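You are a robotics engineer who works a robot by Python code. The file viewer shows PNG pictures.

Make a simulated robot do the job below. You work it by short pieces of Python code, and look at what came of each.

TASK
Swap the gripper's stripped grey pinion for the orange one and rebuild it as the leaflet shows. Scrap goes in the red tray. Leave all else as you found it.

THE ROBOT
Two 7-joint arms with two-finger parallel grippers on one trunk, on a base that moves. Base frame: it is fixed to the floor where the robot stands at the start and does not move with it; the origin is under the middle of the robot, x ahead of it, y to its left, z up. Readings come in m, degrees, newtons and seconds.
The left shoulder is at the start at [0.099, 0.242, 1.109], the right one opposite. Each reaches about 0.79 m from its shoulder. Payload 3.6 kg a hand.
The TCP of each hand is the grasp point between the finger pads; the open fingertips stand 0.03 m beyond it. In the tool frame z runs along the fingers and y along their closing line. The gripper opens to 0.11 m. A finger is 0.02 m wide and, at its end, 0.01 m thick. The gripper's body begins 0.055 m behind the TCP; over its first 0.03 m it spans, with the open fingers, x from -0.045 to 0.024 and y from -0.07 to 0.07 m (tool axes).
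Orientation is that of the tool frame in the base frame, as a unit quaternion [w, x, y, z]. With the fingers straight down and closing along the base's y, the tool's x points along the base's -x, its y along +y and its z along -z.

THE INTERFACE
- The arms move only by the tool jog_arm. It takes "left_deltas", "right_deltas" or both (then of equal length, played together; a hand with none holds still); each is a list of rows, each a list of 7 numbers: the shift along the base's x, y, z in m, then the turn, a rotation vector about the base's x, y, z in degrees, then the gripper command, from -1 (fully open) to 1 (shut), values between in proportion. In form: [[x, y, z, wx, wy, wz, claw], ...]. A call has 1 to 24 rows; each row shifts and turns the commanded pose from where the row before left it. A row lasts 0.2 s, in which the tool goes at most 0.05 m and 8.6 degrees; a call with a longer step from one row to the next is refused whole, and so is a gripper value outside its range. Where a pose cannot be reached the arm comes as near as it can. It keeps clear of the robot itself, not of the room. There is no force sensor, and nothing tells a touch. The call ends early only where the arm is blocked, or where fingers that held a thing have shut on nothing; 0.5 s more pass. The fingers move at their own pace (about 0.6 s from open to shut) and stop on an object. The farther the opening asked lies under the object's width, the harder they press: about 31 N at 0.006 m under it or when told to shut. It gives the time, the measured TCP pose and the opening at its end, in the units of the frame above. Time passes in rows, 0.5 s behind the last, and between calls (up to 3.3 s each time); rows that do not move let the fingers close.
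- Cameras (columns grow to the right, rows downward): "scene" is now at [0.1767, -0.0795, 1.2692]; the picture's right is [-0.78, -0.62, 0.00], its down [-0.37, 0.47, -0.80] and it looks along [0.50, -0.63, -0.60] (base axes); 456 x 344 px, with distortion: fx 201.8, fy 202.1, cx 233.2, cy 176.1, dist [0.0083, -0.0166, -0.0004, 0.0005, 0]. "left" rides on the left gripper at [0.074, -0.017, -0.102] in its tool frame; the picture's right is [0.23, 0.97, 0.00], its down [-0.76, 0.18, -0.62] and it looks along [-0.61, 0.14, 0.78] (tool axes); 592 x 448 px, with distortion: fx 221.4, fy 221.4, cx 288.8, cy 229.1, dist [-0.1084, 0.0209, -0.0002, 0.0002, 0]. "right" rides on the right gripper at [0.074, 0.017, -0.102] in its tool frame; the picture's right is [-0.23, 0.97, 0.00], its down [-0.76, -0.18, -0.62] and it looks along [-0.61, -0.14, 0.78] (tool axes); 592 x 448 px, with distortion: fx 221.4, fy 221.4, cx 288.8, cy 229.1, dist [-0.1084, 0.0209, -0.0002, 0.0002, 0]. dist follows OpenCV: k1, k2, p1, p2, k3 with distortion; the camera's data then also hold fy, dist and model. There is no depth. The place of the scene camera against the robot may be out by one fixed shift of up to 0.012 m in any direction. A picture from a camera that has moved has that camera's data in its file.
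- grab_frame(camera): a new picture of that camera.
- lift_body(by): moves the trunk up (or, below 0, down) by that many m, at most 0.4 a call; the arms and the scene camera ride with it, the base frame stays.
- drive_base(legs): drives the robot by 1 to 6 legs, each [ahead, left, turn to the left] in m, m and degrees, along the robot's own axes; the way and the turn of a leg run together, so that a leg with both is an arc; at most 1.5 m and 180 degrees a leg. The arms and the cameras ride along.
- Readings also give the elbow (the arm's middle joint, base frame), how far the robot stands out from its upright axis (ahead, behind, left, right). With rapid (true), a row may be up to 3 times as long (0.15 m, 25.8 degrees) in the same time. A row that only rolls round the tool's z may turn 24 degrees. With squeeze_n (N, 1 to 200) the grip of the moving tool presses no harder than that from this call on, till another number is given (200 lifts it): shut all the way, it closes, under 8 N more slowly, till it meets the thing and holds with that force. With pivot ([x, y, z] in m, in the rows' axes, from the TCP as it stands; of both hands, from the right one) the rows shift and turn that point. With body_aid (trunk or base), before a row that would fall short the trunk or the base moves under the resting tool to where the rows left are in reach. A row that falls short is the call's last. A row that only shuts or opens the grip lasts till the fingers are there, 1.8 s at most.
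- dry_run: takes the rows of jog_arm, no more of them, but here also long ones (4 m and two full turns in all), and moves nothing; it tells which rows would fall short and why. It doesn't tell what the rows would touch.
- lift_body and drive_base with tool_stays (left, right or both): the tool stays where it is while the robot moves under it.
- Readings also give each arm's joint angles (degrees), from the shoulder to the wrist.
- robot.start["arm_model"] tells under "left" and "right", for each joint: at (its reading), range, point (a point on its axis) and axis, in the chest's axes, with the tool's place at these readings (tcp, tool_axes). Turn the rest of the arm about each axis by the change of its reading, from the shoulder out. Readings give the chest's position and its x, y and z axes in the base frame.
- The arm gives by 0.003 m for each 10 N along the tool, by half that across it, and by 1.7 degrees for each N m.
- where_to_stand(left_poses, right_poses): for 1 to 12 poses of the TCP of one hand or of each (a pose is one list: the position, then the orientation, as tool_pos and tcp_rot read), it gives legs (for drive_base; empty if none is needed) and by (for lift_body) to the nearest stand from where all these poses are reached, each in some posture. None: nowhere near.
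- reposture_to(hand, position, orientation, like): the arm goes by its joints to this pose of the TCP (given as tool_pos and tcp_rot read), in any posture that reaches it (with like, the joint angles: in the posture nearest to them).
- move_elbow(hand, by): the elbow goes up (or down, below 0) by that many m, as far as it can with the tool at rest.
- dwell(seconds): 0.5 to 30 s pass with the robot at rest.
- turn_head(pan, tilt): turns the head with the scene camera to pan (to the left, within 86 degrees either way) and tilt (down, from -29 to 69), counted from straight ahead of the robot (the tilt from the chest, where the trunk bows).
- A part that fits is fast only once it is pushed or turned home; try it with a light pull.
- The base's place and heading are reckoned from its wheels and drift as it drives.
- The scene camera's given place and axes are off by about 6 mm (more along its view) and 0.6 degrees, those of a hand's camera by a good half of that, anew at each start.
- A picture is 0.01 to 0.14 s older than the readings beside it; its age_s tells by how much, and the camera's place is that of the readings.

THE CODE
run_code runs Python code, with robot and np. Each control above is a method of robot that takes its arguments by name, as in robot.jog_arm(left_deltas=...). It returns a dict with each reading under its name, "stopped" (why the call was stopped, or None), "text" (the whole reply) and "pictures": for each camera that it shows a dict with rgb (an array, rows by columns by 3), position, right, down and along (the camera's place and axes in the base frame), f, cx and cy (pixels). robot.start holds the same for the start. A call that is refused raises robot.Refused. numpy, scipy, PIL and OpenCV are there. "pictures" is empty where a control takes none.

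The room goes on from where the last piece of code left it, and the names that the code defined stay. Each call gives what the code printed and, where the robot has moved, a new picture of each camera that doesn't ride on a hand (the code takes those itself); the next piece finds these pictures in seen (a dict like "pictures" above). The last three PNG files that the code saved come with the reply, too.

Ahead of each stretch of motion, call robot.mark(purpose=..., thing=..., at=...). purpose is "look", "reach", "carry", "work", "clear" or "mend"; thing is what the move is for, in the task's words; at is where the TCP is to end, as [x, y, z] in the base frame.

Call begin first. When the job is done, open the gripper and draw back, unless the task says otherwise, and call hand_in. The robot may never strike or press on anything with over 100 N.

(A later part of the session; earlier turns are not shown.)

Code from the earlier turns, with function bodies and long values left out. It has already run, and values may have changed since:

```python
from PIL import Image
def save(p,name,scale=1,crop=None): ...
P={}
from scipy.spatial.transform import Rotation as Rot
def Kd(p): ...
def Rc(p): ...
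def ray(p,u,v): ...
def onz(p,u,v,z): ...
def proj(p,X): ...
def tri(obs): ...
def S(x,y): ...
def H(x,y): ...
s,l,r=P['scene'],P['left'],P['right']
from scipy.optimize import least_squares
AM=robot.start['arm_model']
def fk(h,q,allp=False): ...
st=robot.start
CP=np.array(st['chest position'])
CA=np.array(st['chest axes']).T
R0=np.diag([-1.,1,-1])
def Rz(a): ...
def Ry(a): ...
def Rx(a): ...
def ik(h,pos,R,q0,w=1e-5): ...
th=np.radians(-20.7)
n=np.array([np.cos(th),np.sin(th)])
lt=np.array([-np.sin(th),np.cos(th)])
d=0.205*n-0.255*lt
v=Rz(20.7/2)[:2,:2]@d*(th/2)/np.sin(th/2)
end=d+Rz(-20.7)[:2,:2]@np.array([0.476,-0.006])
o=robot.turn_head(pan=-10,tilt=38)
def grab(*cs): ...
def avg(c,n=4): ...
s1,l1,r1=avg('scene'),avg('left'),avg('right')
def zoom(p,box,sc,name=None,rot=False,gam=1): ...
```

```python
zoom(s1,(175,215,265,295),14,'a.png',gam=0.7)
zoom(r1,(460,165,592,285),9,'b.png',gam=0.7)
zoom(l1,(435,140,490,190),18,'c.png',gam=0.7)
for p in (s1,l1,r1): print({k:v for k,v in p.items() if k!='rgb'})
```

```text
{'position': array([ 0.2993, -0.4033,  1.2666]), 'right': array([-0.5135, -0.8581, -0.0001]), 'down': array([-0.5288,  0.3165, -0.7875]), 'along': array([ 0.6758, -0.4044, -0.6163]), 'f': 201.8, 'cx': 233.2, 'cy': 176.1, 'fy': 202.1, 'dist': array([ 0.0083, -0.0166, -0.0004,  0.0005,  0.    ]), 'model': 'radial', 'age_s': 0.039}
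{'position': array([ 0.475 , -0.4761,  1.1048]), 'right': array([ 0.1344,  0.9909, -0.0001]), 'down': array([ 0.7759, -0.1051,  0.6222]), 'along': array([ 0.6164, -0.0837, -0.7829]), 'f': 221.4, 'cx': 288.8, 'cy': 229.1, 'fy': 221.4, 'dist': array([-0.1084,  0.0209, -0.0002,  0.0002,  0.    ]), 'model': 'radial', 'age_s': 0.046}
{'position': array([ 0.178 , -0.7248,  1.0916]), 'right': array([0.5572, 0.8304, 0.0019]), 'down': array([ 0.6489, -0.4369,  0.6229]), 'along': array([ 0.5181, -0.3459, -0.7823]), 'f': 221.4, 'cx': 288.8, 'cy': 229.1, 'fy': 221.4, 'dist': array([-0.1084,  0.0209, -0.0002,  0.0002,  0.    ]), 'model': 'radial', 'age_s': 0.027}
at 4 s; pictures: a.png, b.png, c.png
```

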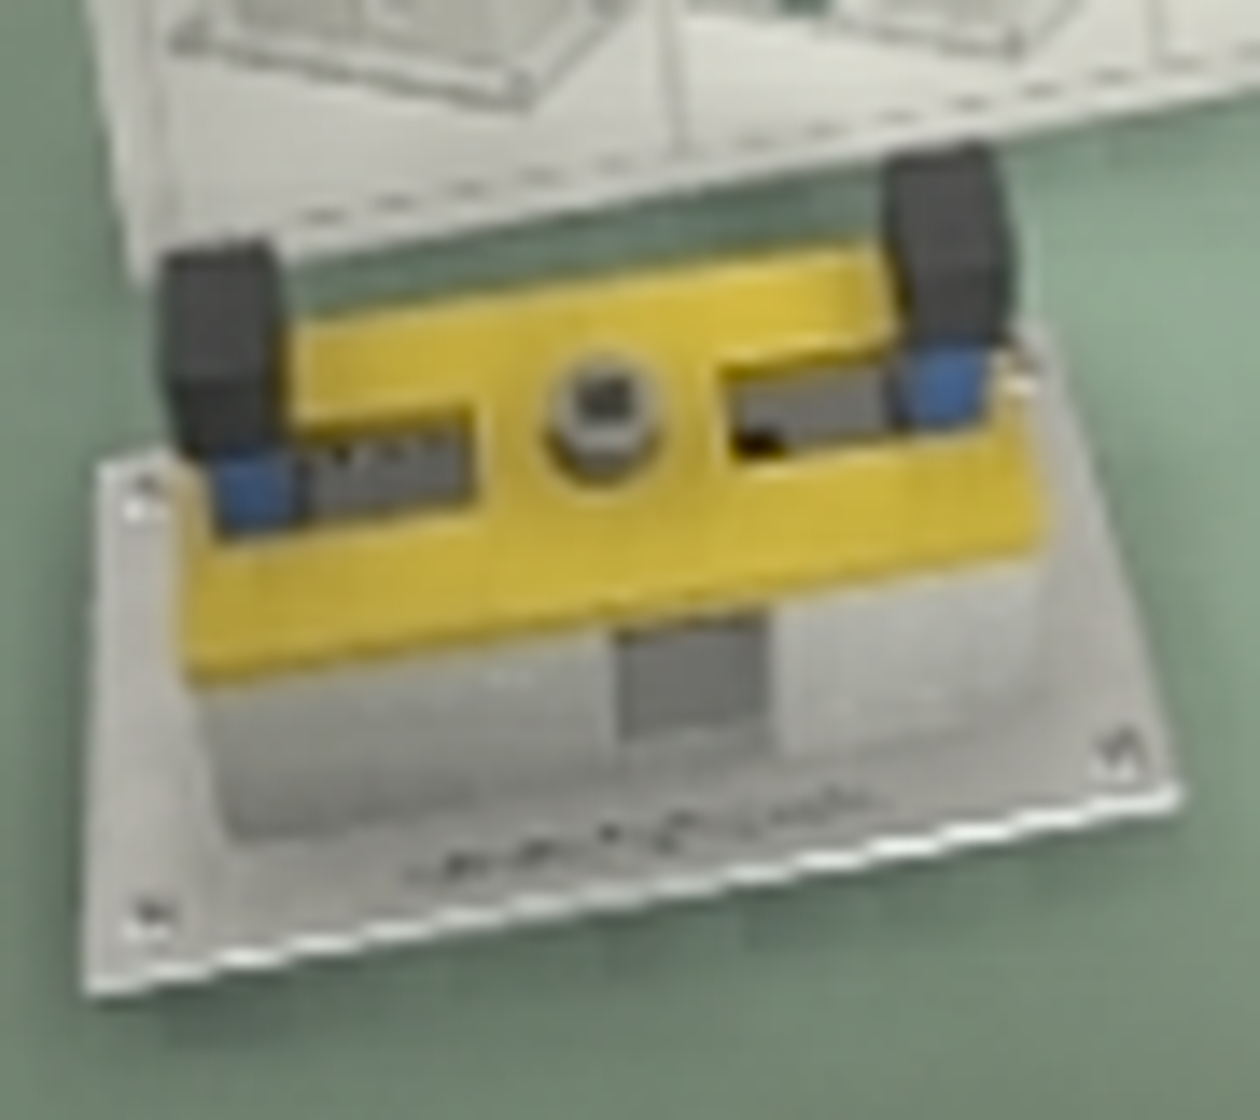

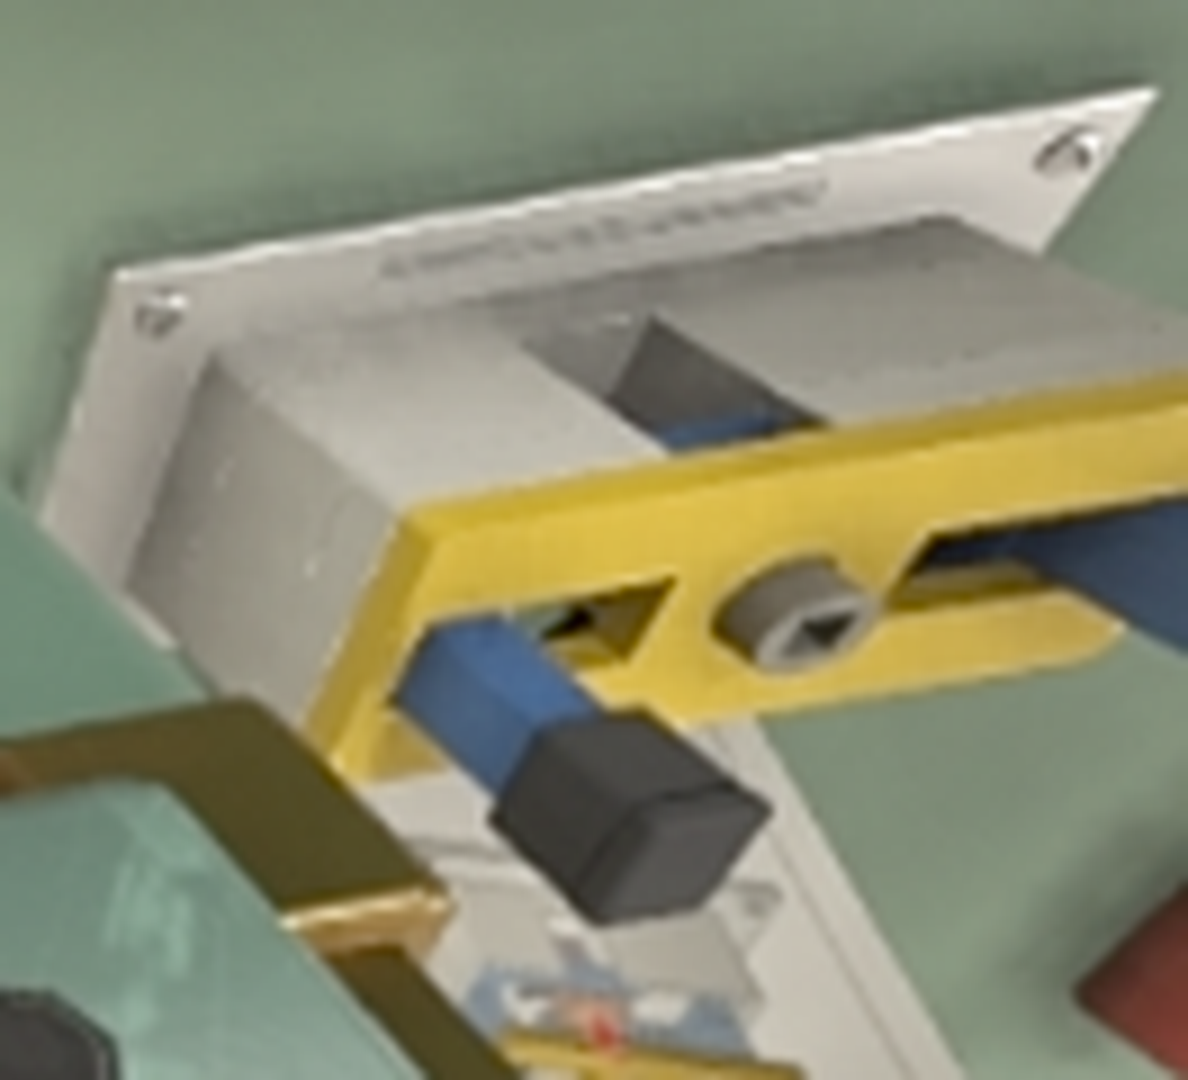

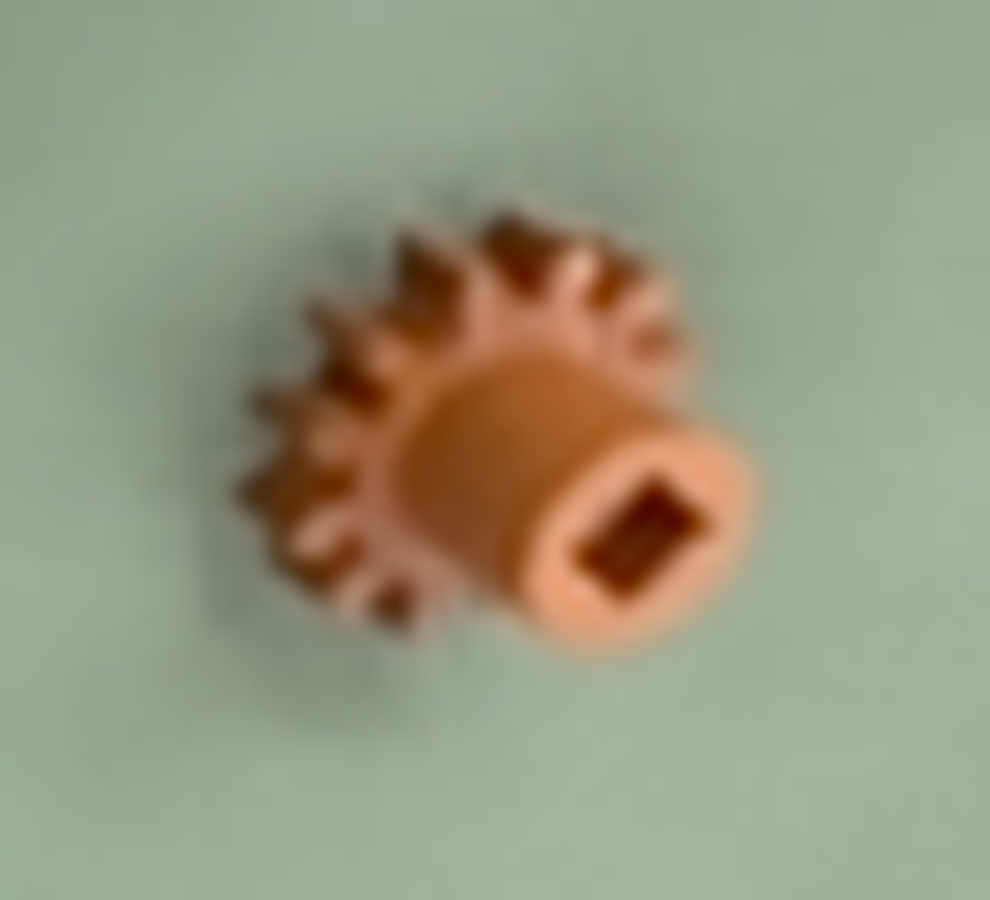

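```python
def Z(box,sc): return lambda x,y:(box[0]+x/sc-.5,box[1]+y/sc-.5)
zl=Z((170,60),7);zs=Z((175,215),14);zr=Z((460,165),9)
YAW=-20.8;RW=Rz(YAW);OW=np.array([0.537,-0.505,0])
toW=lambda X:(np.array(X)-OW)@RW
toB=lambda X:np.array(X)@RW.T+OW
F={'plRF':((183,60),(1185,795),(112,272)),'plLF':((1218,318),(83,992),(1158,88)),
'scRF':((232,132),(1120,755),(160,312)),'scLF':((1153,360),(148,920),(1068,153)),
'cvRF':((193,255),(1045,530),(437,532)),'cvLF':((1114,467),(180,662),None),
'sRiF':((512,460),(733,463),(680,575)),'sRiB':((497,583),(720,368),(632,662)),'sRoF':((220,403),None,(425,622)),
'sLiF':((772,522),(480,502),(925,537)),'sLiB':((750,640),(475,405),(878,618)),'sLoF':((1047,590),(215,543),None),
'hub':((620,568),(603,400),(820,630)),
'capR':((155,563),(940,195),(688,858)),'capL':((1015,753),(215,298),None),
'capRoF':((83,468),(1003,237),(645,803)),'capRiF':((230,485),(897,250),(772,797)),'capRiB':((222,665),(885,153),(718,905)),'capRoB':((85,640),(990,140),(595,927)),
'hsRF':((315,212),(1020,722),(215,350)),'hsLF':((1055,392),(228,842),(942,213))}
X1={}
for k,(a,b,c) in F.items():
    obs=[(l1,*zl(*a))]+([(s1,*zs(*b))] if b else [])+([(r1,*zr(*c))] if c else [])
    X,e=tri(obs);X1[k]=X;print(k,toW(X),e, toW(tri([obs[0],obs[-1]])[0]))
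print('orange',toW(tri([(l1,*Z((435,140),18)(642,538)),(s1,*Z((0,0),3)(255,852))])[0]))
print('tcp',toW(o['left_tool_pos']))
zoom(l1,(130,145,230,245),10,'a.png',gam=0.6)
zoom(l1,(340,185,440,285),10,'b.png',gam=0.6)
def Rq(q): return Rot.from_quat([q[1],q[2],q[3],q[0]]).as_matrix()
Rt=Rq(o['left_tcp_rot']);pt=np.array(o['left_tool_pos'])
for y in (-.055,.055):
    for x in(.01,-.01): print(x,y,proj(l1,pt+Rt@[x,y,.03]))
print((l1['position']-pt)@Rt, Rt.T@Rc(l1))
print(robot.grab_frame(camera='left').keys())
```

```text
plRF [-0.043  -0.0922  0.8128] [0.004, 0.0046, 0.0008] [-0.0439 -0.0953  0.8151]
plLF [-0.043   0.0834  0.8138] [0.0052, 0.0047, 0.0011] [-0.0441  0.0777  0.8182]
scRF [-0.0348 -0.0831  0.8151] [0.0042, 0.0047, 0.0008] [-0.0354 -0.0861  0.8177]
scLF [-0.0341  0.0738  0.8154] [0.0047, 0.0044, 0.0011] [-0.035   0.0688  0.8196]
cvRF [-0.0249 -0.0705  0.869 ] [0.0044, 0.005, 0.0009] [-0.0257 -0.0739  0.8712]
cvLF [-0.0223  0.0623  0.8623] [0.0043, 0.0043] [-0.0223  0.0623  0.8623]
sRiF [-0.0065 -0.0242  0.8704] [0.0041, 0.0045, 0.0006] [-0.0076 -0.0276  0.8727]
sRiB [ 0.0113 -0.0246  0.871 ] [0.0038, 0.0045, 0.0011] [ 0.0104 -0.0278  0.8734]
sRoF [-0.0071 -0.0694  0.8723] [0.0008, 0.0008] [-0.0071 -0.0694  0.8723]
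sLiF [-0.006   0.0148  0.8705] [0.0048, 0.0051, 0.001] [-0.0073  0.0103  0.8737]
sLiB [0.0108 0.0148 0.8717] [0.0046, 0.0046, 0.0007] [0.0096 0.0108 0.8747]
sLoF [-0.0015  0.058   0.8596] [0.0036, 0.0036] [-0.0015  0.058   0.8596]
hub [ 0.0024 -0.0055  0.8794] [0.0046, 0.0048, 0.0004] [ 0.0011 -0.0094  0.882 ]
capR [ 0.0019 -0.0585  0.9177] [0.0042, 0.0047, 0.001] [ 0.0005 -0.0619  0.919 ]
capL [0.0079 0.0512 0.9076] [0.0041, 0.0041] [0.0079 0.0512 0.9076]
capRoF [-0.0071 -0.0669  0.9152] [0.005, 0.0053, 0.0019] [-0.0091 -0.0709  0.9162]
capRiF [-0.0078 -0.0501  0.917 ] [0.0042, 0.0048, 0.0012] [-0.0097 -0.0537  0.9179]
capRiB [ 0.0118 -0.0507  0.9188] [0.0033, 0.004, 0.001] [ 0.0113 -0.0534  0.9205]
capRoB [ 0.0125 -0.0679  0.9179] [0.0035, 0.0047, 0.0016] [ 0.012  -0.0708  0.9197]
hsRF [-0.025  -0.0691  0.8142] [0.0043, 0.0056, 0.0021] [-0.0254 -0.0726  0.8175]
hsLF [-0.0245  0.0602  0.8146] [0.0058, 0.0054, 0.0007] [-0.0262  0.0544  0.819 ]
orange [-0.0138  0.2844  0.8256]
tcp [0.0048 0.0225 1.0036]
0.01 -0.055 [[207.6657 165.1248]]
-0.01 -0.055 [[207.2582 192.4705]]
0.01 0.055 [[369.9271 199.0256]]
-0.01 0.055 [[358.2854 221.5449]]
[ 0.0732 -0.0176 -0.101 ] [[ 0.2251 -0.7619 -0.6074]
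 [ 0.9743  0.1749  0.1418]
 [-0.0018 -0.6238  0.7816]]
dict_keys(['stopped', 'text', 'taken', 'pictures'])
at 4 s; pictures: a.png, b.png
```

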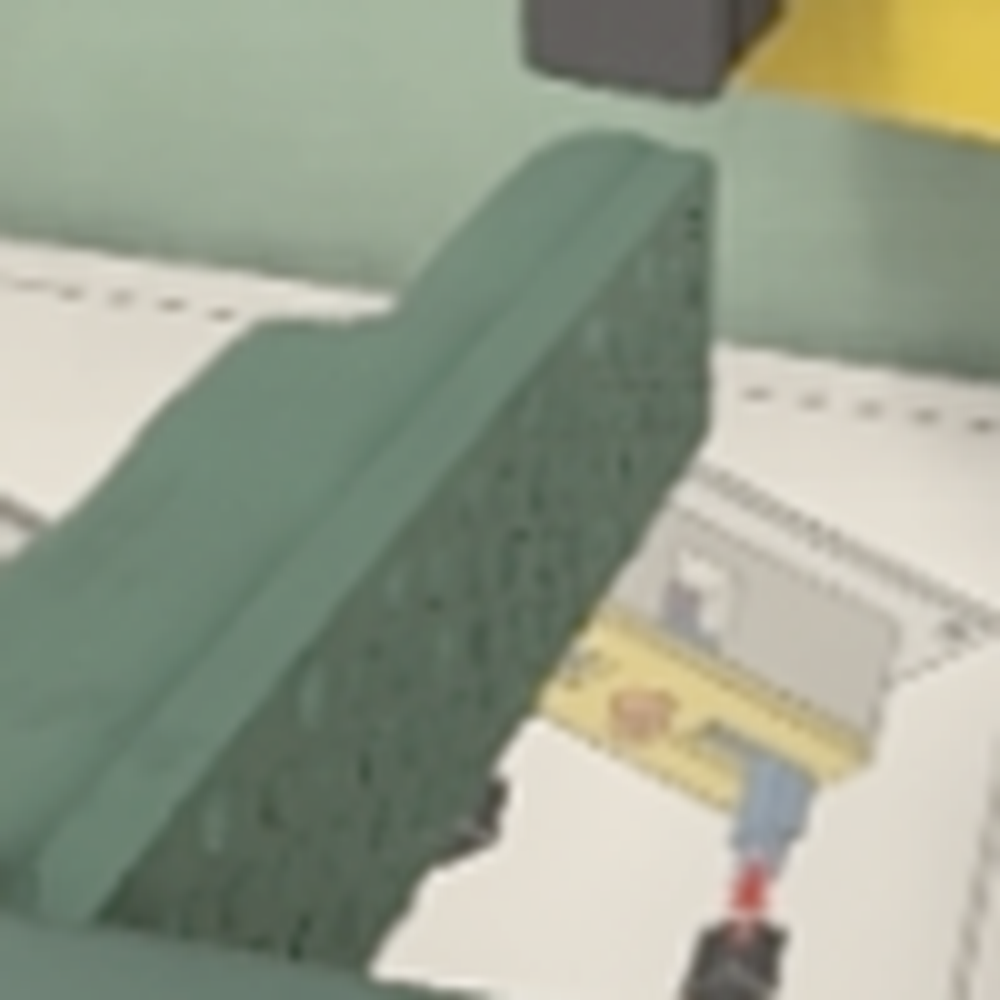

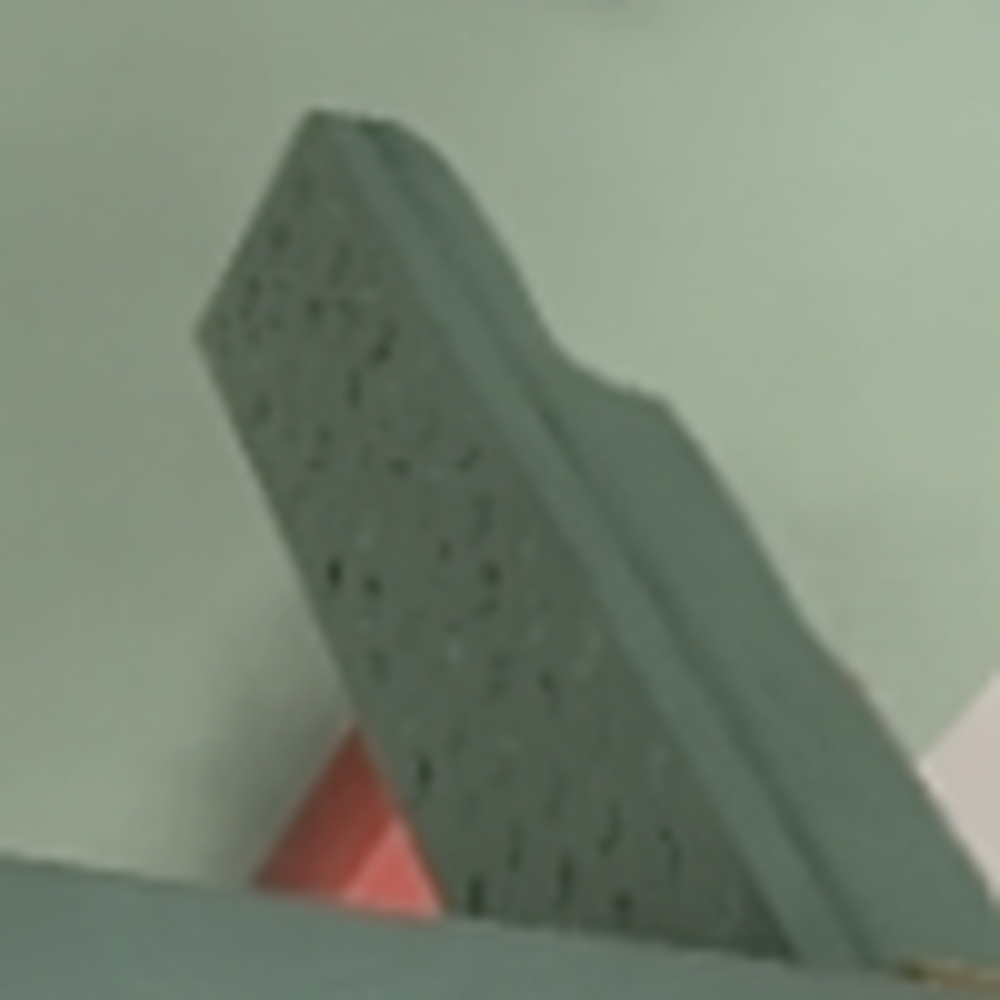

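```python
class C: pass
cm=C();cm.p=toW([0.5498,-0.4858,1.0036]);cm.yaw=0.0;cm.w=0.11
LOG=[];VIEWS={}
def gv(w): return float(np.clip(1-w/0.055,-1,1))
def plan(wps,yaw=None,w=None,v=0.18,a=0.45,rad=0.02,wspan=(0,1),yspan=(0,1),vend=None):
    pts=[cm.p.copy()]+[np.array(x,float) for x in wps]
    path=[pts[0]]
    for i in range(1,len(pts)-1):
        A,B,D=pts[i-1],pts[i],pts[i+1];la,lb=np.linalg.norm(A-B),np.linalg.norm(D-B)
        p0=B+(A-B)/la*min(rad,la*.5);p2=B+(D-B)/lb*min(rad,lb*.5)
        path+=[(1-t)**2*p0+2*t*(1-t)*B+t*t*p2 for t in np.linspace(0,1,12)]
    path=np.array(path+[pts[-1]]);sl=np.r_[0,np.cumsum(np.linalg.norm(np.diff(path,axis=0),axis=1))];L=sl[-1]
    yaw=cm.yaw if yaw is None else yaw;w=cm.w if w is None else w
    T=max(1.5*L/v,np.sqrt(6*L/a),1.5*abs(yaw-cm.yaw)/40/(yspan[1]-yspan[0]),0.2)
    N=min(24,int(np.ceil(T/0.2)));rows=[];pp=cm.p;py=cm.yaw
    for i in range(1,N+1):
        t=i/N;s=3*t*t-2*t**3
        p=np.array([np.interp(s*L,sl,path[:,k]) for k in range(3)])
        y=cm.yaw+(yaw-cm.yaw)*np.clip((s-yspan[0])/(yspan[1]-yspan[0]),0,1)
        ww=cm.w+(w-cm.w)*np.clip((t-wspan[0])/(wspan[1]-wspan[0]),0,1)
        rows.append([*map(float,RW@(p-pp)),0.,0.,float(y-py),gv(ww)]);pp=p;py=y
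    return rows,pts[-1],yaw,w
def report(o):
    cm.o=o;p=toW(o['left_tool_pos']);e=Rot.from_matrix(RW.T@Rq(o['left_tcp_rot'])@R0.T@Rz(-cm.yaw)).as_rotvec(degrees=True)
    LOG.append((cm.p.copy(),cm.yaw,o))
    print('t',o['time'],'cmd',cm.p,round(cm.yaw,1),'err mm',((p-cm.p)*1e3).round(1),'deg',e.round(2),'w',o['left_width'],'stop',o['stopped'],'q',o['left_joint angles'],'chest',o['chest position'])
def go(wps,sq=None,**k):
    rows,p,y,w=plan(wps,**k)
    o=robot.jog_arm(left_deltas=rows,**({'squeeze_n':sq} if sq else {}));cm.p,cm.yaw,cm.w=p,y,w;report(o);return o
def grip(w,sq=None,n=1):
    o=robot.jog_arm(left_deltas=[[0,0,0,0,0,0,gv(w)]]*n,**({'squeeze_n':sq} if sq else {}));cm.w=w;report(o);return o
def mark(p,t,at): robot.mark(purpose=p,thing=t,at=[round(float(x),4) for x in toB(at)])
def view(name):
    p=avg('left');p['cmd']=(cm.p.copy(),cm.yaw);p['o']=cm.o;VIEWS[name]=p
    Rt=RW@Rz(cm.yaw)@R0
    print(name,'cam in cmd tool',((p['position']-toB(cm.p))@Rt*1e3).round(1),Rot.from_matrix(Rt.T@Rc(p)@RC0.T).as_rotvec(degrees=True).round(2))
    return p
RC0=(RW@R0).T@Rc(l1);cm.o=o;view('v1')
tgt=[0.001,0.045,0.975]
rows=plan([tgt],yaw=-90,w=0.05)[0];print(robot.dry_run(left_deltas=rows)['text'])
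mark('reach','left pad of the gripper',tgt)
go([tgt],yaw=-90,w=0.05)
p=view('v2');zoom(p,(0,0,592,448),2,'a.png',gam=.7)
```

```text
v1 cam in cmd tool [  73.4  -17.5 -101.2] [-0. -0.  0.]
every row is in reach
t 8.1 cmd [0.001 0.045 0.975] -90 err mm [-2.7  0.3 -0.3] deg [0.13 0.19 0.02] w 0.0501 stop None q [96.9, 13.5, -72.6, 98.1, 137.4, -135.8, 44.1] chest [0.1818, -0.3401, 1.1125]
v2 cam in cmd tool [  74.1  -17.8 -101.3] [ 0.13  0.01 -0.13]
at 8 s; pictures: scene, a.png
```

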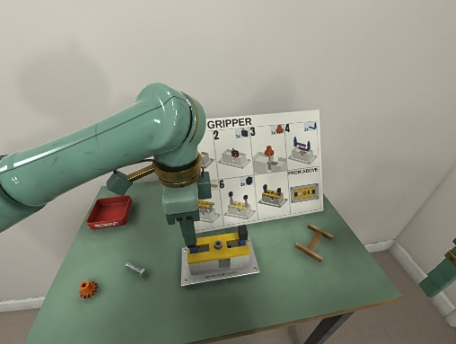

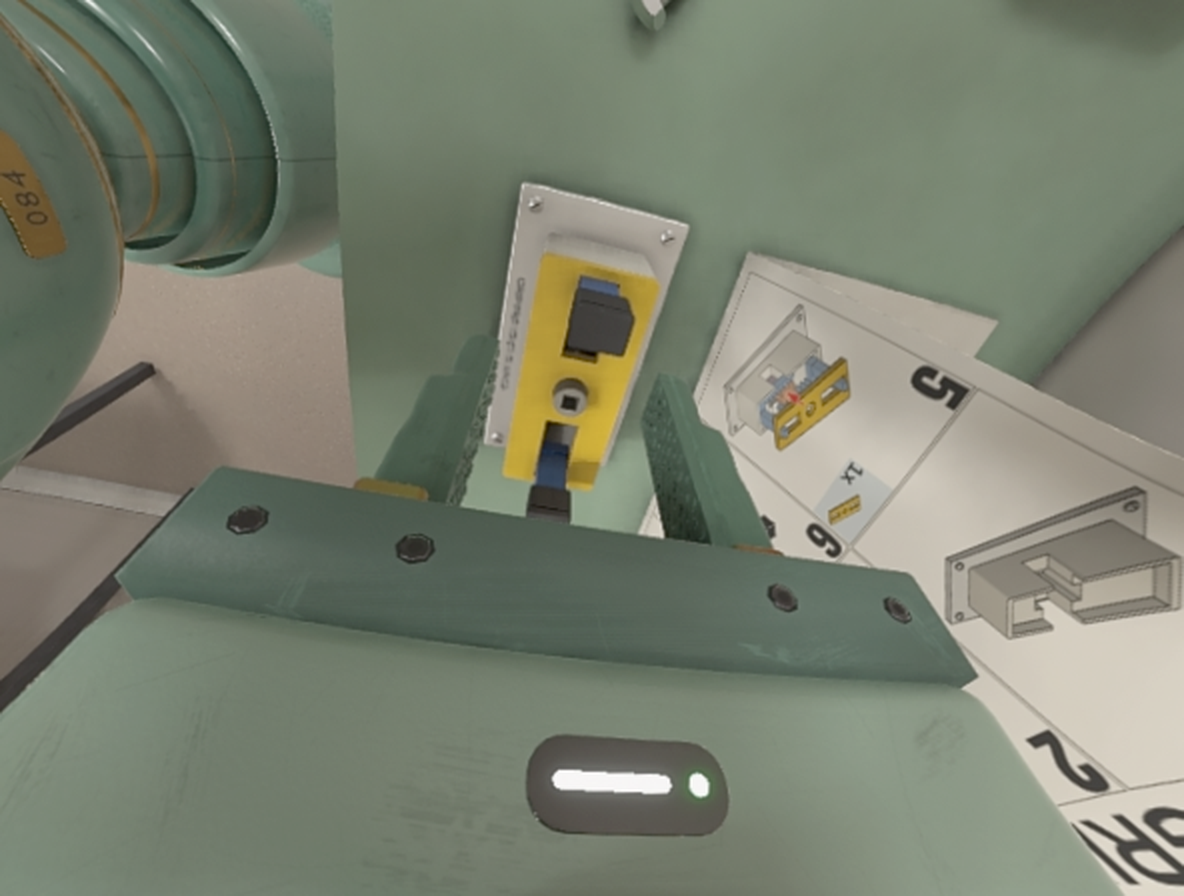

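```python
g=robot.grab_frame(camera='left');print(g['text'],g['taken'],g['pictures']['left']['position'],p['position'])
zoom(p,(220,85,360,185),10,'a.png',gam=.7)
zoom(p,(220,160,360,275),10,'b.png',gam=.6)
zoom(p,(465,235,592,325),9,'c.png',rot=True)
```

```text
taken  [ 0.5636 -0.3877  1.0763] [ 0.5636 -0.3877  1.0763]
at 8 s; pictures: a.png, b.png, c.png
```

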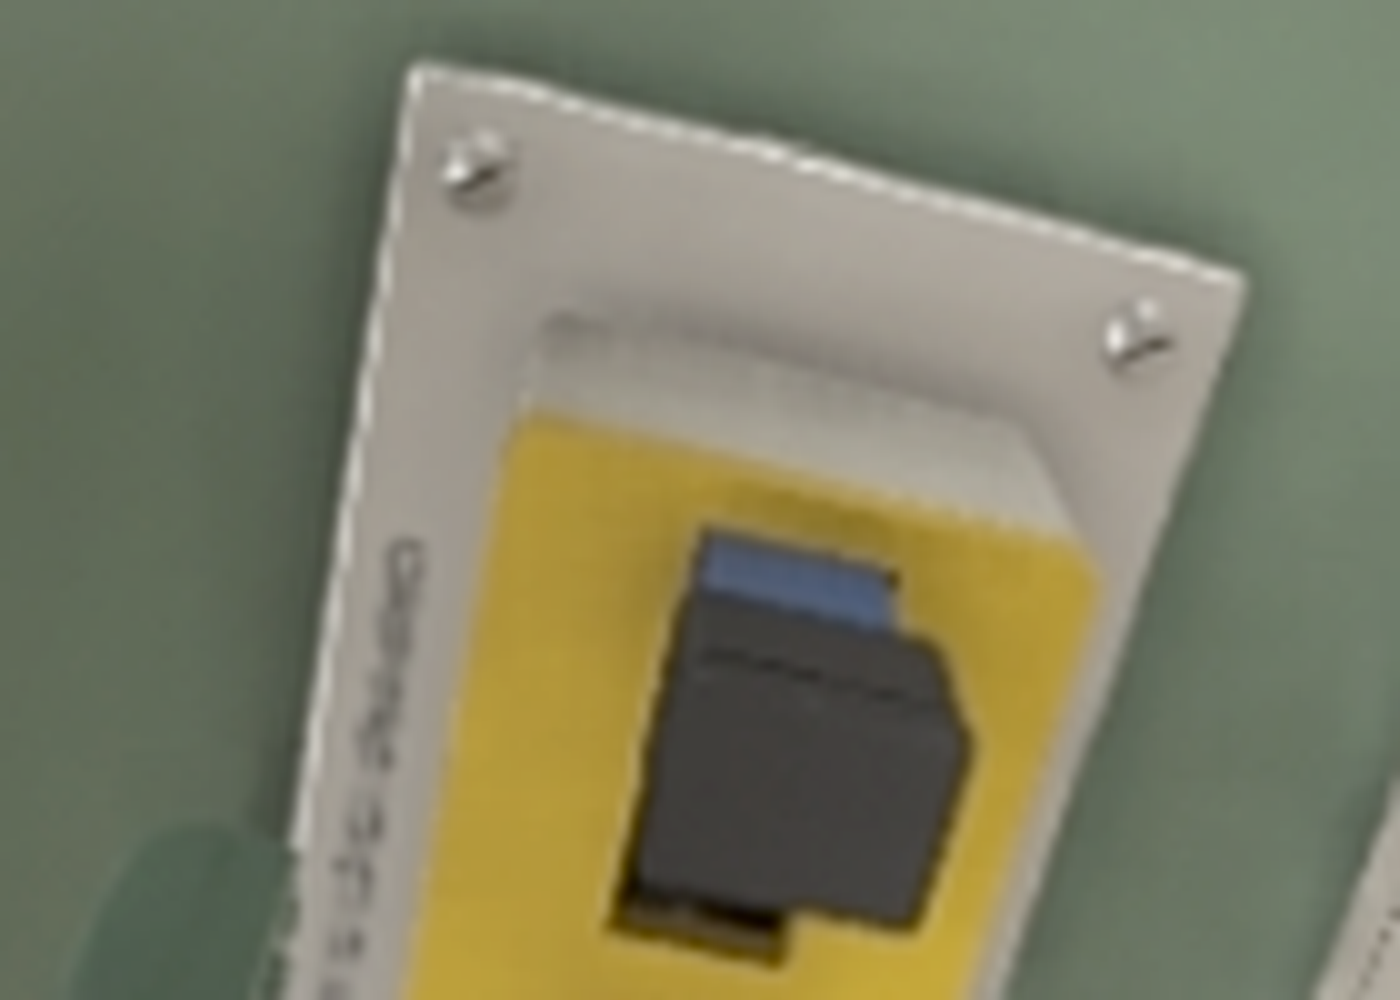

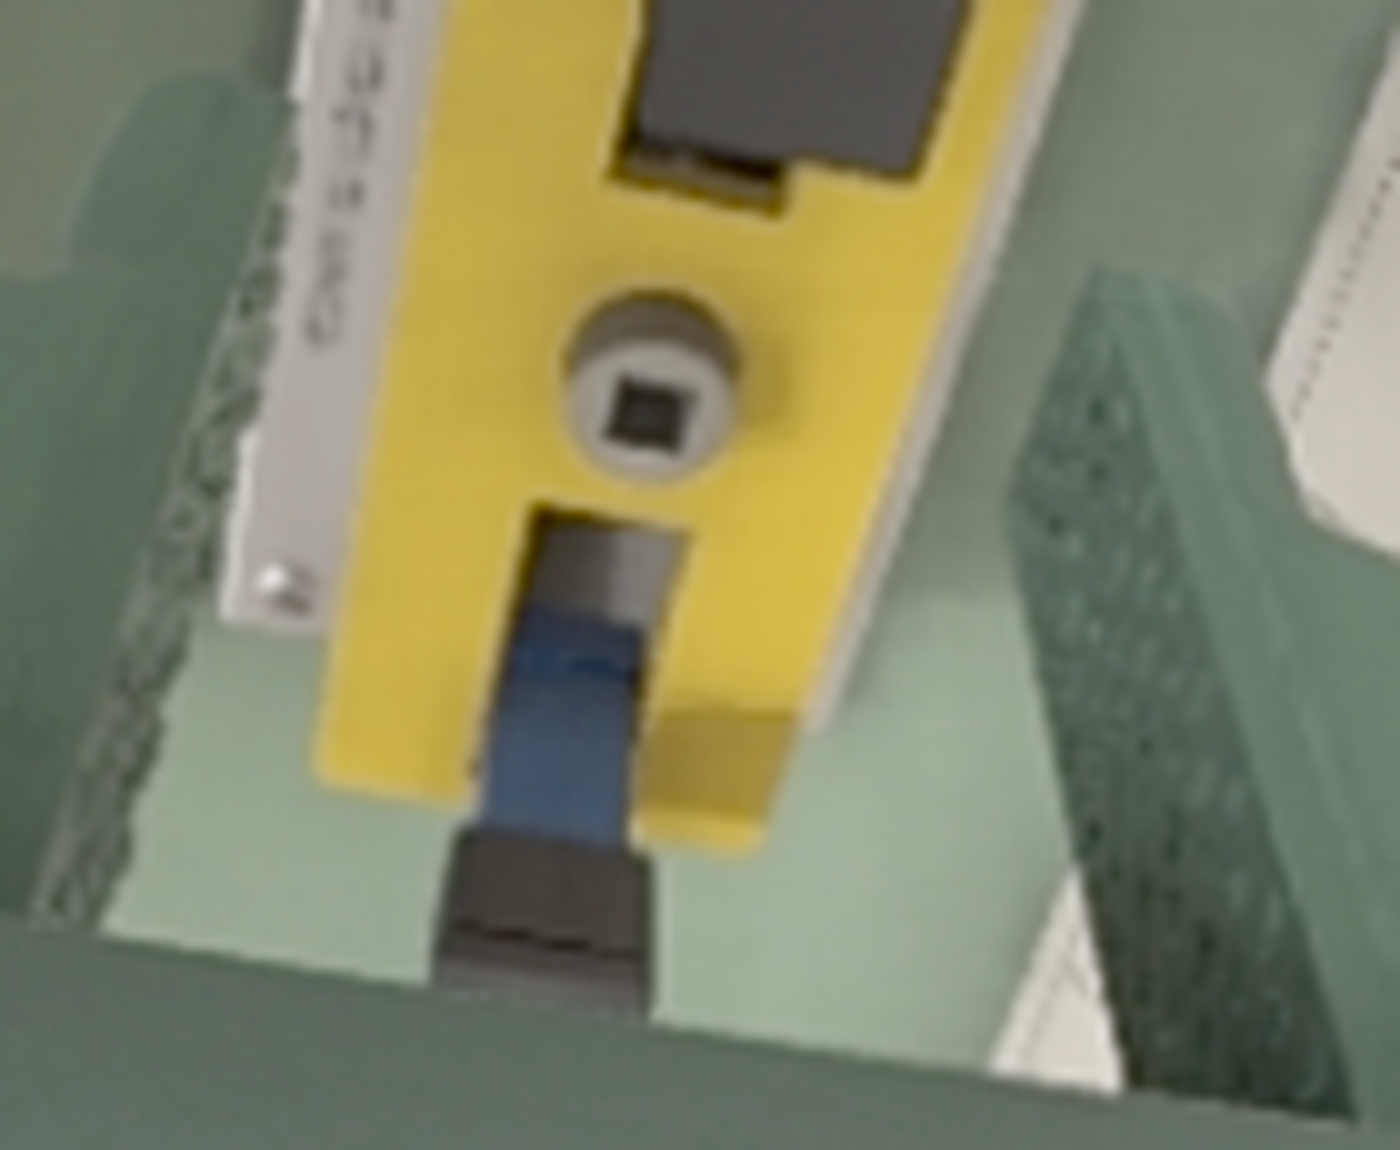

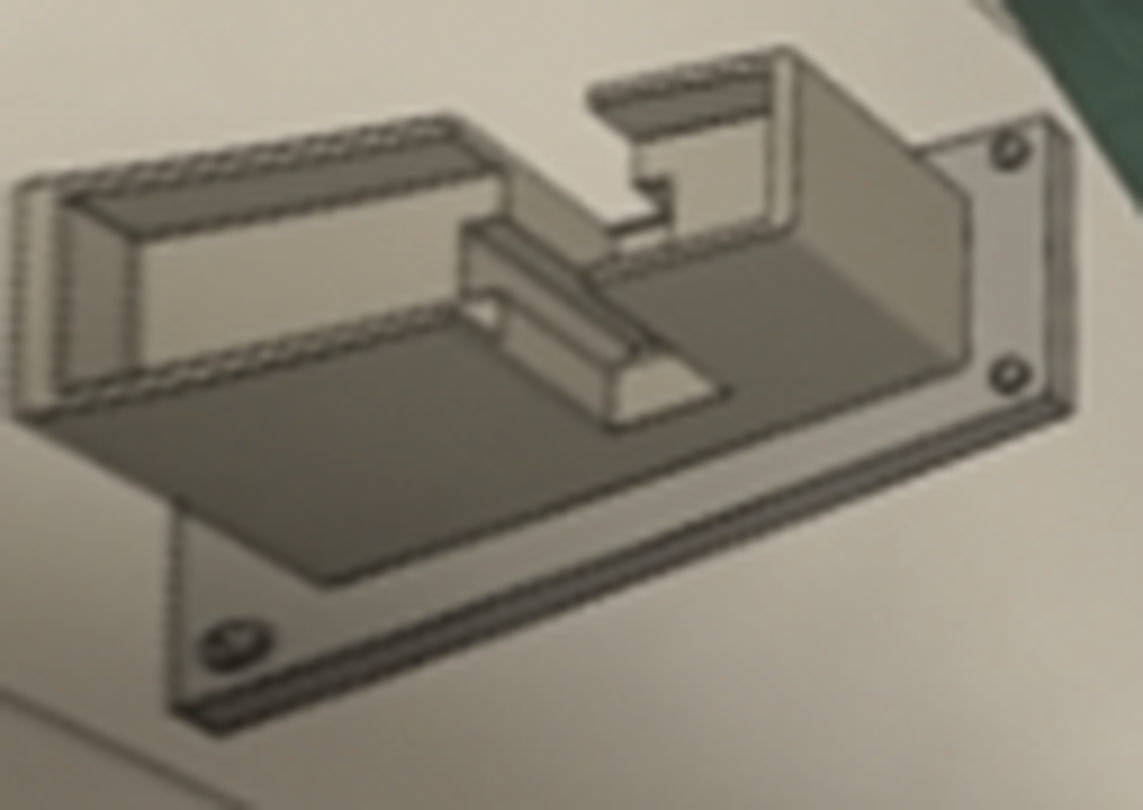

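```python
VIEWS['s1']=s1;VIEWS['r1']=r1
OBS=[]
for k,(a,b,c) in F.items():
    OBS.append(('v1',k,zl(*a),.4))
    if b: OBS.append(('s1',k,zs(*b),.6))
    if c: OBS.append(('r1',k,zr(*c),.6))
za=Z((220,85),10);zb=Z((220,160),10)
for k,a in dict(plLF=(412,62),plLB=(1248,272),scLF=(477,170),scLB=(1137,335),sLoF=(700,524),sLoB=(903,570),sLiF=(606,931),sLiB=(782,970),cvLF=(512,435),cvLB=(1108,572),hsLF=(545,312),hsLB=(1020,418),capLiF=(635,880),capLiB=(918,935),capLoB=(975,728),capLoF=(678,668)).items(): OBS.append(('v2',k,za(*a),.4))
for k,a in dict(hub=(648,415),sRiF=(533,502),sRiB=(695,533),cvRF=(311,780),cvRB=(760,857),plRF=(220,618),scRF=(283,587)).items(): OBS.append(('v2',k,zb(*a),.4))
for k,a in dict(capLiF=(968,660),capLoF=(1107,688),capLoB=(1055,845),capLiB=(928,820)).items(): OBS.append(('v1',k,zl(*a),.4))
FING=[((1,-.055),(200.8,160)),((-1,-.055),(200.8,187.8)),((1,.055),(370.8,195.3)),((-1,.055),(359,218)),((1,.025),zb(1097,265)),((-1,.025),zb(1003,503)),((1,-.025),zb(300,97))]
M0=dict(cx=.001,cy=-.008,psi=0,px=.045,py=.087,zp=.816,sx=.037,sy=.078,zs=.818,vx=.027,vy=.066,zc=.872,lx=.009,li=.019,lo=.061,zh=.881,ax=.011,ay=.009,yL=.053,yR=-.053,za=.919,fx=.01,fz=.03,fw=0)
def mpt(m,k):
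    sy=1 if 'L' in k else -1; sx=-1 if k.endswith('F') else 1
    if k=='hub': q=(0,0,m['zh'])
    elif k[:2]=='pl': q=(sx*m['px'],sy*m['py'],m['zp'])
    elif k[:2]=='sc': q=(sx*m['sx'],sy*m['sy'],m['zs'])
    elif k[:2]=='cv': q=(sx*m['vx'],sy*m['vy'],m['zc'])
    elif k[:2]=='hs': q=(sx*m['vx'],sy*m['vy'],m['zp'])
    elif k[:3]=='cap':
        y=m['y'+k[3]]
        q=(0,y,m['za']) if len(k)==4 else (sx*m['ax'],y+sy*m['ay']*(1 if k[4]=='o' else -1),m['za'])
    else: q=(sx*m['lx'],sy*m['l'+k[2]],m['zc'])
    return Rz(m['psi'])@q+[m['cx'],m['cy'],0]
CT0=np.array([.074,-.0174,-.1015])
def ortho(R): u,_,vt=np.linalg.svd(R);return u@vt
RC0=ortho(np.mean([(RW@Rz(VIEWS[k]['cmd'][1])@R0).T@Rc(VIEWS[k]) for k in('v1','v2')]+[R0.T@Rc(P['left'])],0))
def cam(p,pos,R):
    q=dict(p);q['position']=pos;q['right'],q['down'],q['along']=R.T;return q
def adj(p,d):
    R=ortho(Rc(p));return cam(p,p['position']+R@d[:3],R@Rot.from_rotvec(d[3:6]).as_matrix())
keys=list(M0);nk=len(keys);lv=['v1','v2']
def res(x):
    m=dict(zip(keys,x));dl,dr,ds=x[nk:nk+6],x[nk+6:nk+12],x[nk+12:nk+18];dv=x[nk+18:].reshape(-1,6)
    cams={'s1':adj(s1,ds),'r1':adj(r1,dr)}
    for k,d in zip(lv,dv): cams[k]=adj(VIEWS[k],dl+d)
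    r=[(proj(cams[v],toB(mpt(m,k)))[0]-uv)/s for v,k,uv,s in OBS]
    ct=adj(cam(l1,CT0,RC0),dl)
    r+=[(proj(ct,[a*m['fx'],y+np.sign(y)*m['fw'],m['fz']])[0]-uv)/.4 for (a,y),uv in FING]
    sg=np.array([.003,.003,.005,.005,.005,.005])
    r+=[dl/sg,dr/sg,ds/sg/2.5,(dv/np.array([.0004]*3+[.0015]*3)).ravel(),[(m['fx']-.01)/.0005,(m['fz']-.03)/.0015,m['fw']/.0005]]
    return np.concatenate(r)
sol=least_squares(res,np.r_[list(M0.values()),np.zeros(18+6*len(lv))],loss='soft_l1',x_scale='jac')
M=dict(zip(keys,sol.x));sd=np.sqrt(np.diag(np.linalg.inv(sol.jac.T@sol.jac)))
print({k:(round(float(v),4),round(float(e),4)) for (k,v),e in zip(M.items(),sd)});print(sol.x[nk:].reshape(-1,6));print(np.sqrt(np.mean(sol.fun**2)))
print([(o[0],o[1],sol.fun[2*i:2*i+2].round(1).tolist()) for i,o in enumerate(OBS) if np.abs(sol.fun[2*i:2*i+2]).max()>2]);print(sol.fun[2*len(OBS):2*len(OBS)+14])
DL=sol.x[nk:nk+6];DR=sol.x[nk+6:nk+12];DS=sol.x[nk+12:nk+18]
```

```text
{'cx': (0.0093, 0.0006), 'cy': (-0.0059, 0.0008), 'psi': (-0.443, 0.178), 'px': (0.0476, 0.0005), 'py': (0.0897, 0.0008), 'zp': (0.8021, 0.0027), 'sx': (0.0384, 0.0004), 'sy': (0.0804, 0.0007), 'zs': (0.8037, 0.0027), 'vx': (0.0286, 0.0003), 'vy': (0.0672, 0.0006), 'zc': (0.8605, 0.0022), 'lx': (0.0094, 0.0002), 'li': (0.0201, 0.0002), 'lo': (0.063, 0.0005), 'zh': (0.8694, 0.0023), 'ax': (0.0113, 0.0002), 'ay': (0.0089, 0.0002), 'yL': (0.056, 0.0005), 'yR': (-0.0555, 0.0005), 'za': (0.9082, 0.0019), 'fx': (0.0096, 0.0002), 'fz': (0.0301, 0.0014), 'fw': (0.0006, 0.0003)}
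[[ 0.0013  0.0035  0.0066  0.0071  0.0004  0.0062]
 [-0.0031  0.0002 -0.0005  0.0056 -0.0163 -0.001 ]
 [ 0.0035  0.0008 -0.0017  0.0062  0.0036 -0.0009]
 [ 0.0006 -0.     -0.0002  0.0002  0.001  -0.0017]
 [ 0.0001  0.0002  0.0004  0.      0.0002  0.0019]]
0.9510525778044523
[('v1', 'hub', [2.2, 0.5]), ('v1', 'capRoF', [-0.3, -2.4]), ('r1', 'capRoF', [2.2, 3.1]), ('s1', 'capRiF', [0.6, 2.0]), ('r1', 'capRiB', [-2.6, -0.6]), ('v1', 'hsLF', [2.9, 0.7]), ('v2', 'hsLB', [1.0, 3.1]), ('v2', 'capLiB', [-2.0, 1.3]), ('v2', 'capLoF', [2.4, -0.5]), ('v1', 'capLiF', [2.8, -1.6])]
[-0.1914 -0.4736 -0.0685 -0.63   -0.1007 -0.0324  0.6342  0.2212 -1.2736 -0.3159 -0.3047  0.9945  0.2153  0.2704]
at 8 s; pictures: none, as the robot has not moved
```

```python
tgt=[0.0097,0.050,0.922]
mark('reach','left pad of the gripper',tgt)
go([[0.0097,0.050,0.948],tgt],yaw=-90.4,w=0.04,v=0.08)
p=view('v3');zoom(p,(200,100,400,290),6,'a.png',gam=.7)
r2=avg('right');zoom(r2,(460,165,592,285),8,'b.png',gam=0.7)
```

```text
t 9.8 cmd [0.0097 0.05   0.922 ] -90.4 err mm [-2.3 -0.4 -1.2] deg [0.07 0.09 0.01] w 0.04 stop None q [88.5, 14.2, -72.2, 98.0, 127.2, -133.8, 39.1] chest [0.1819, -0.3402, 1.1125]
v3 cam in cmd tool [ 74.1 -19.3 -99.9] [-0.07  0.02  0.  ]
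at 10 s; pictures: scene, a.png, b.png
```

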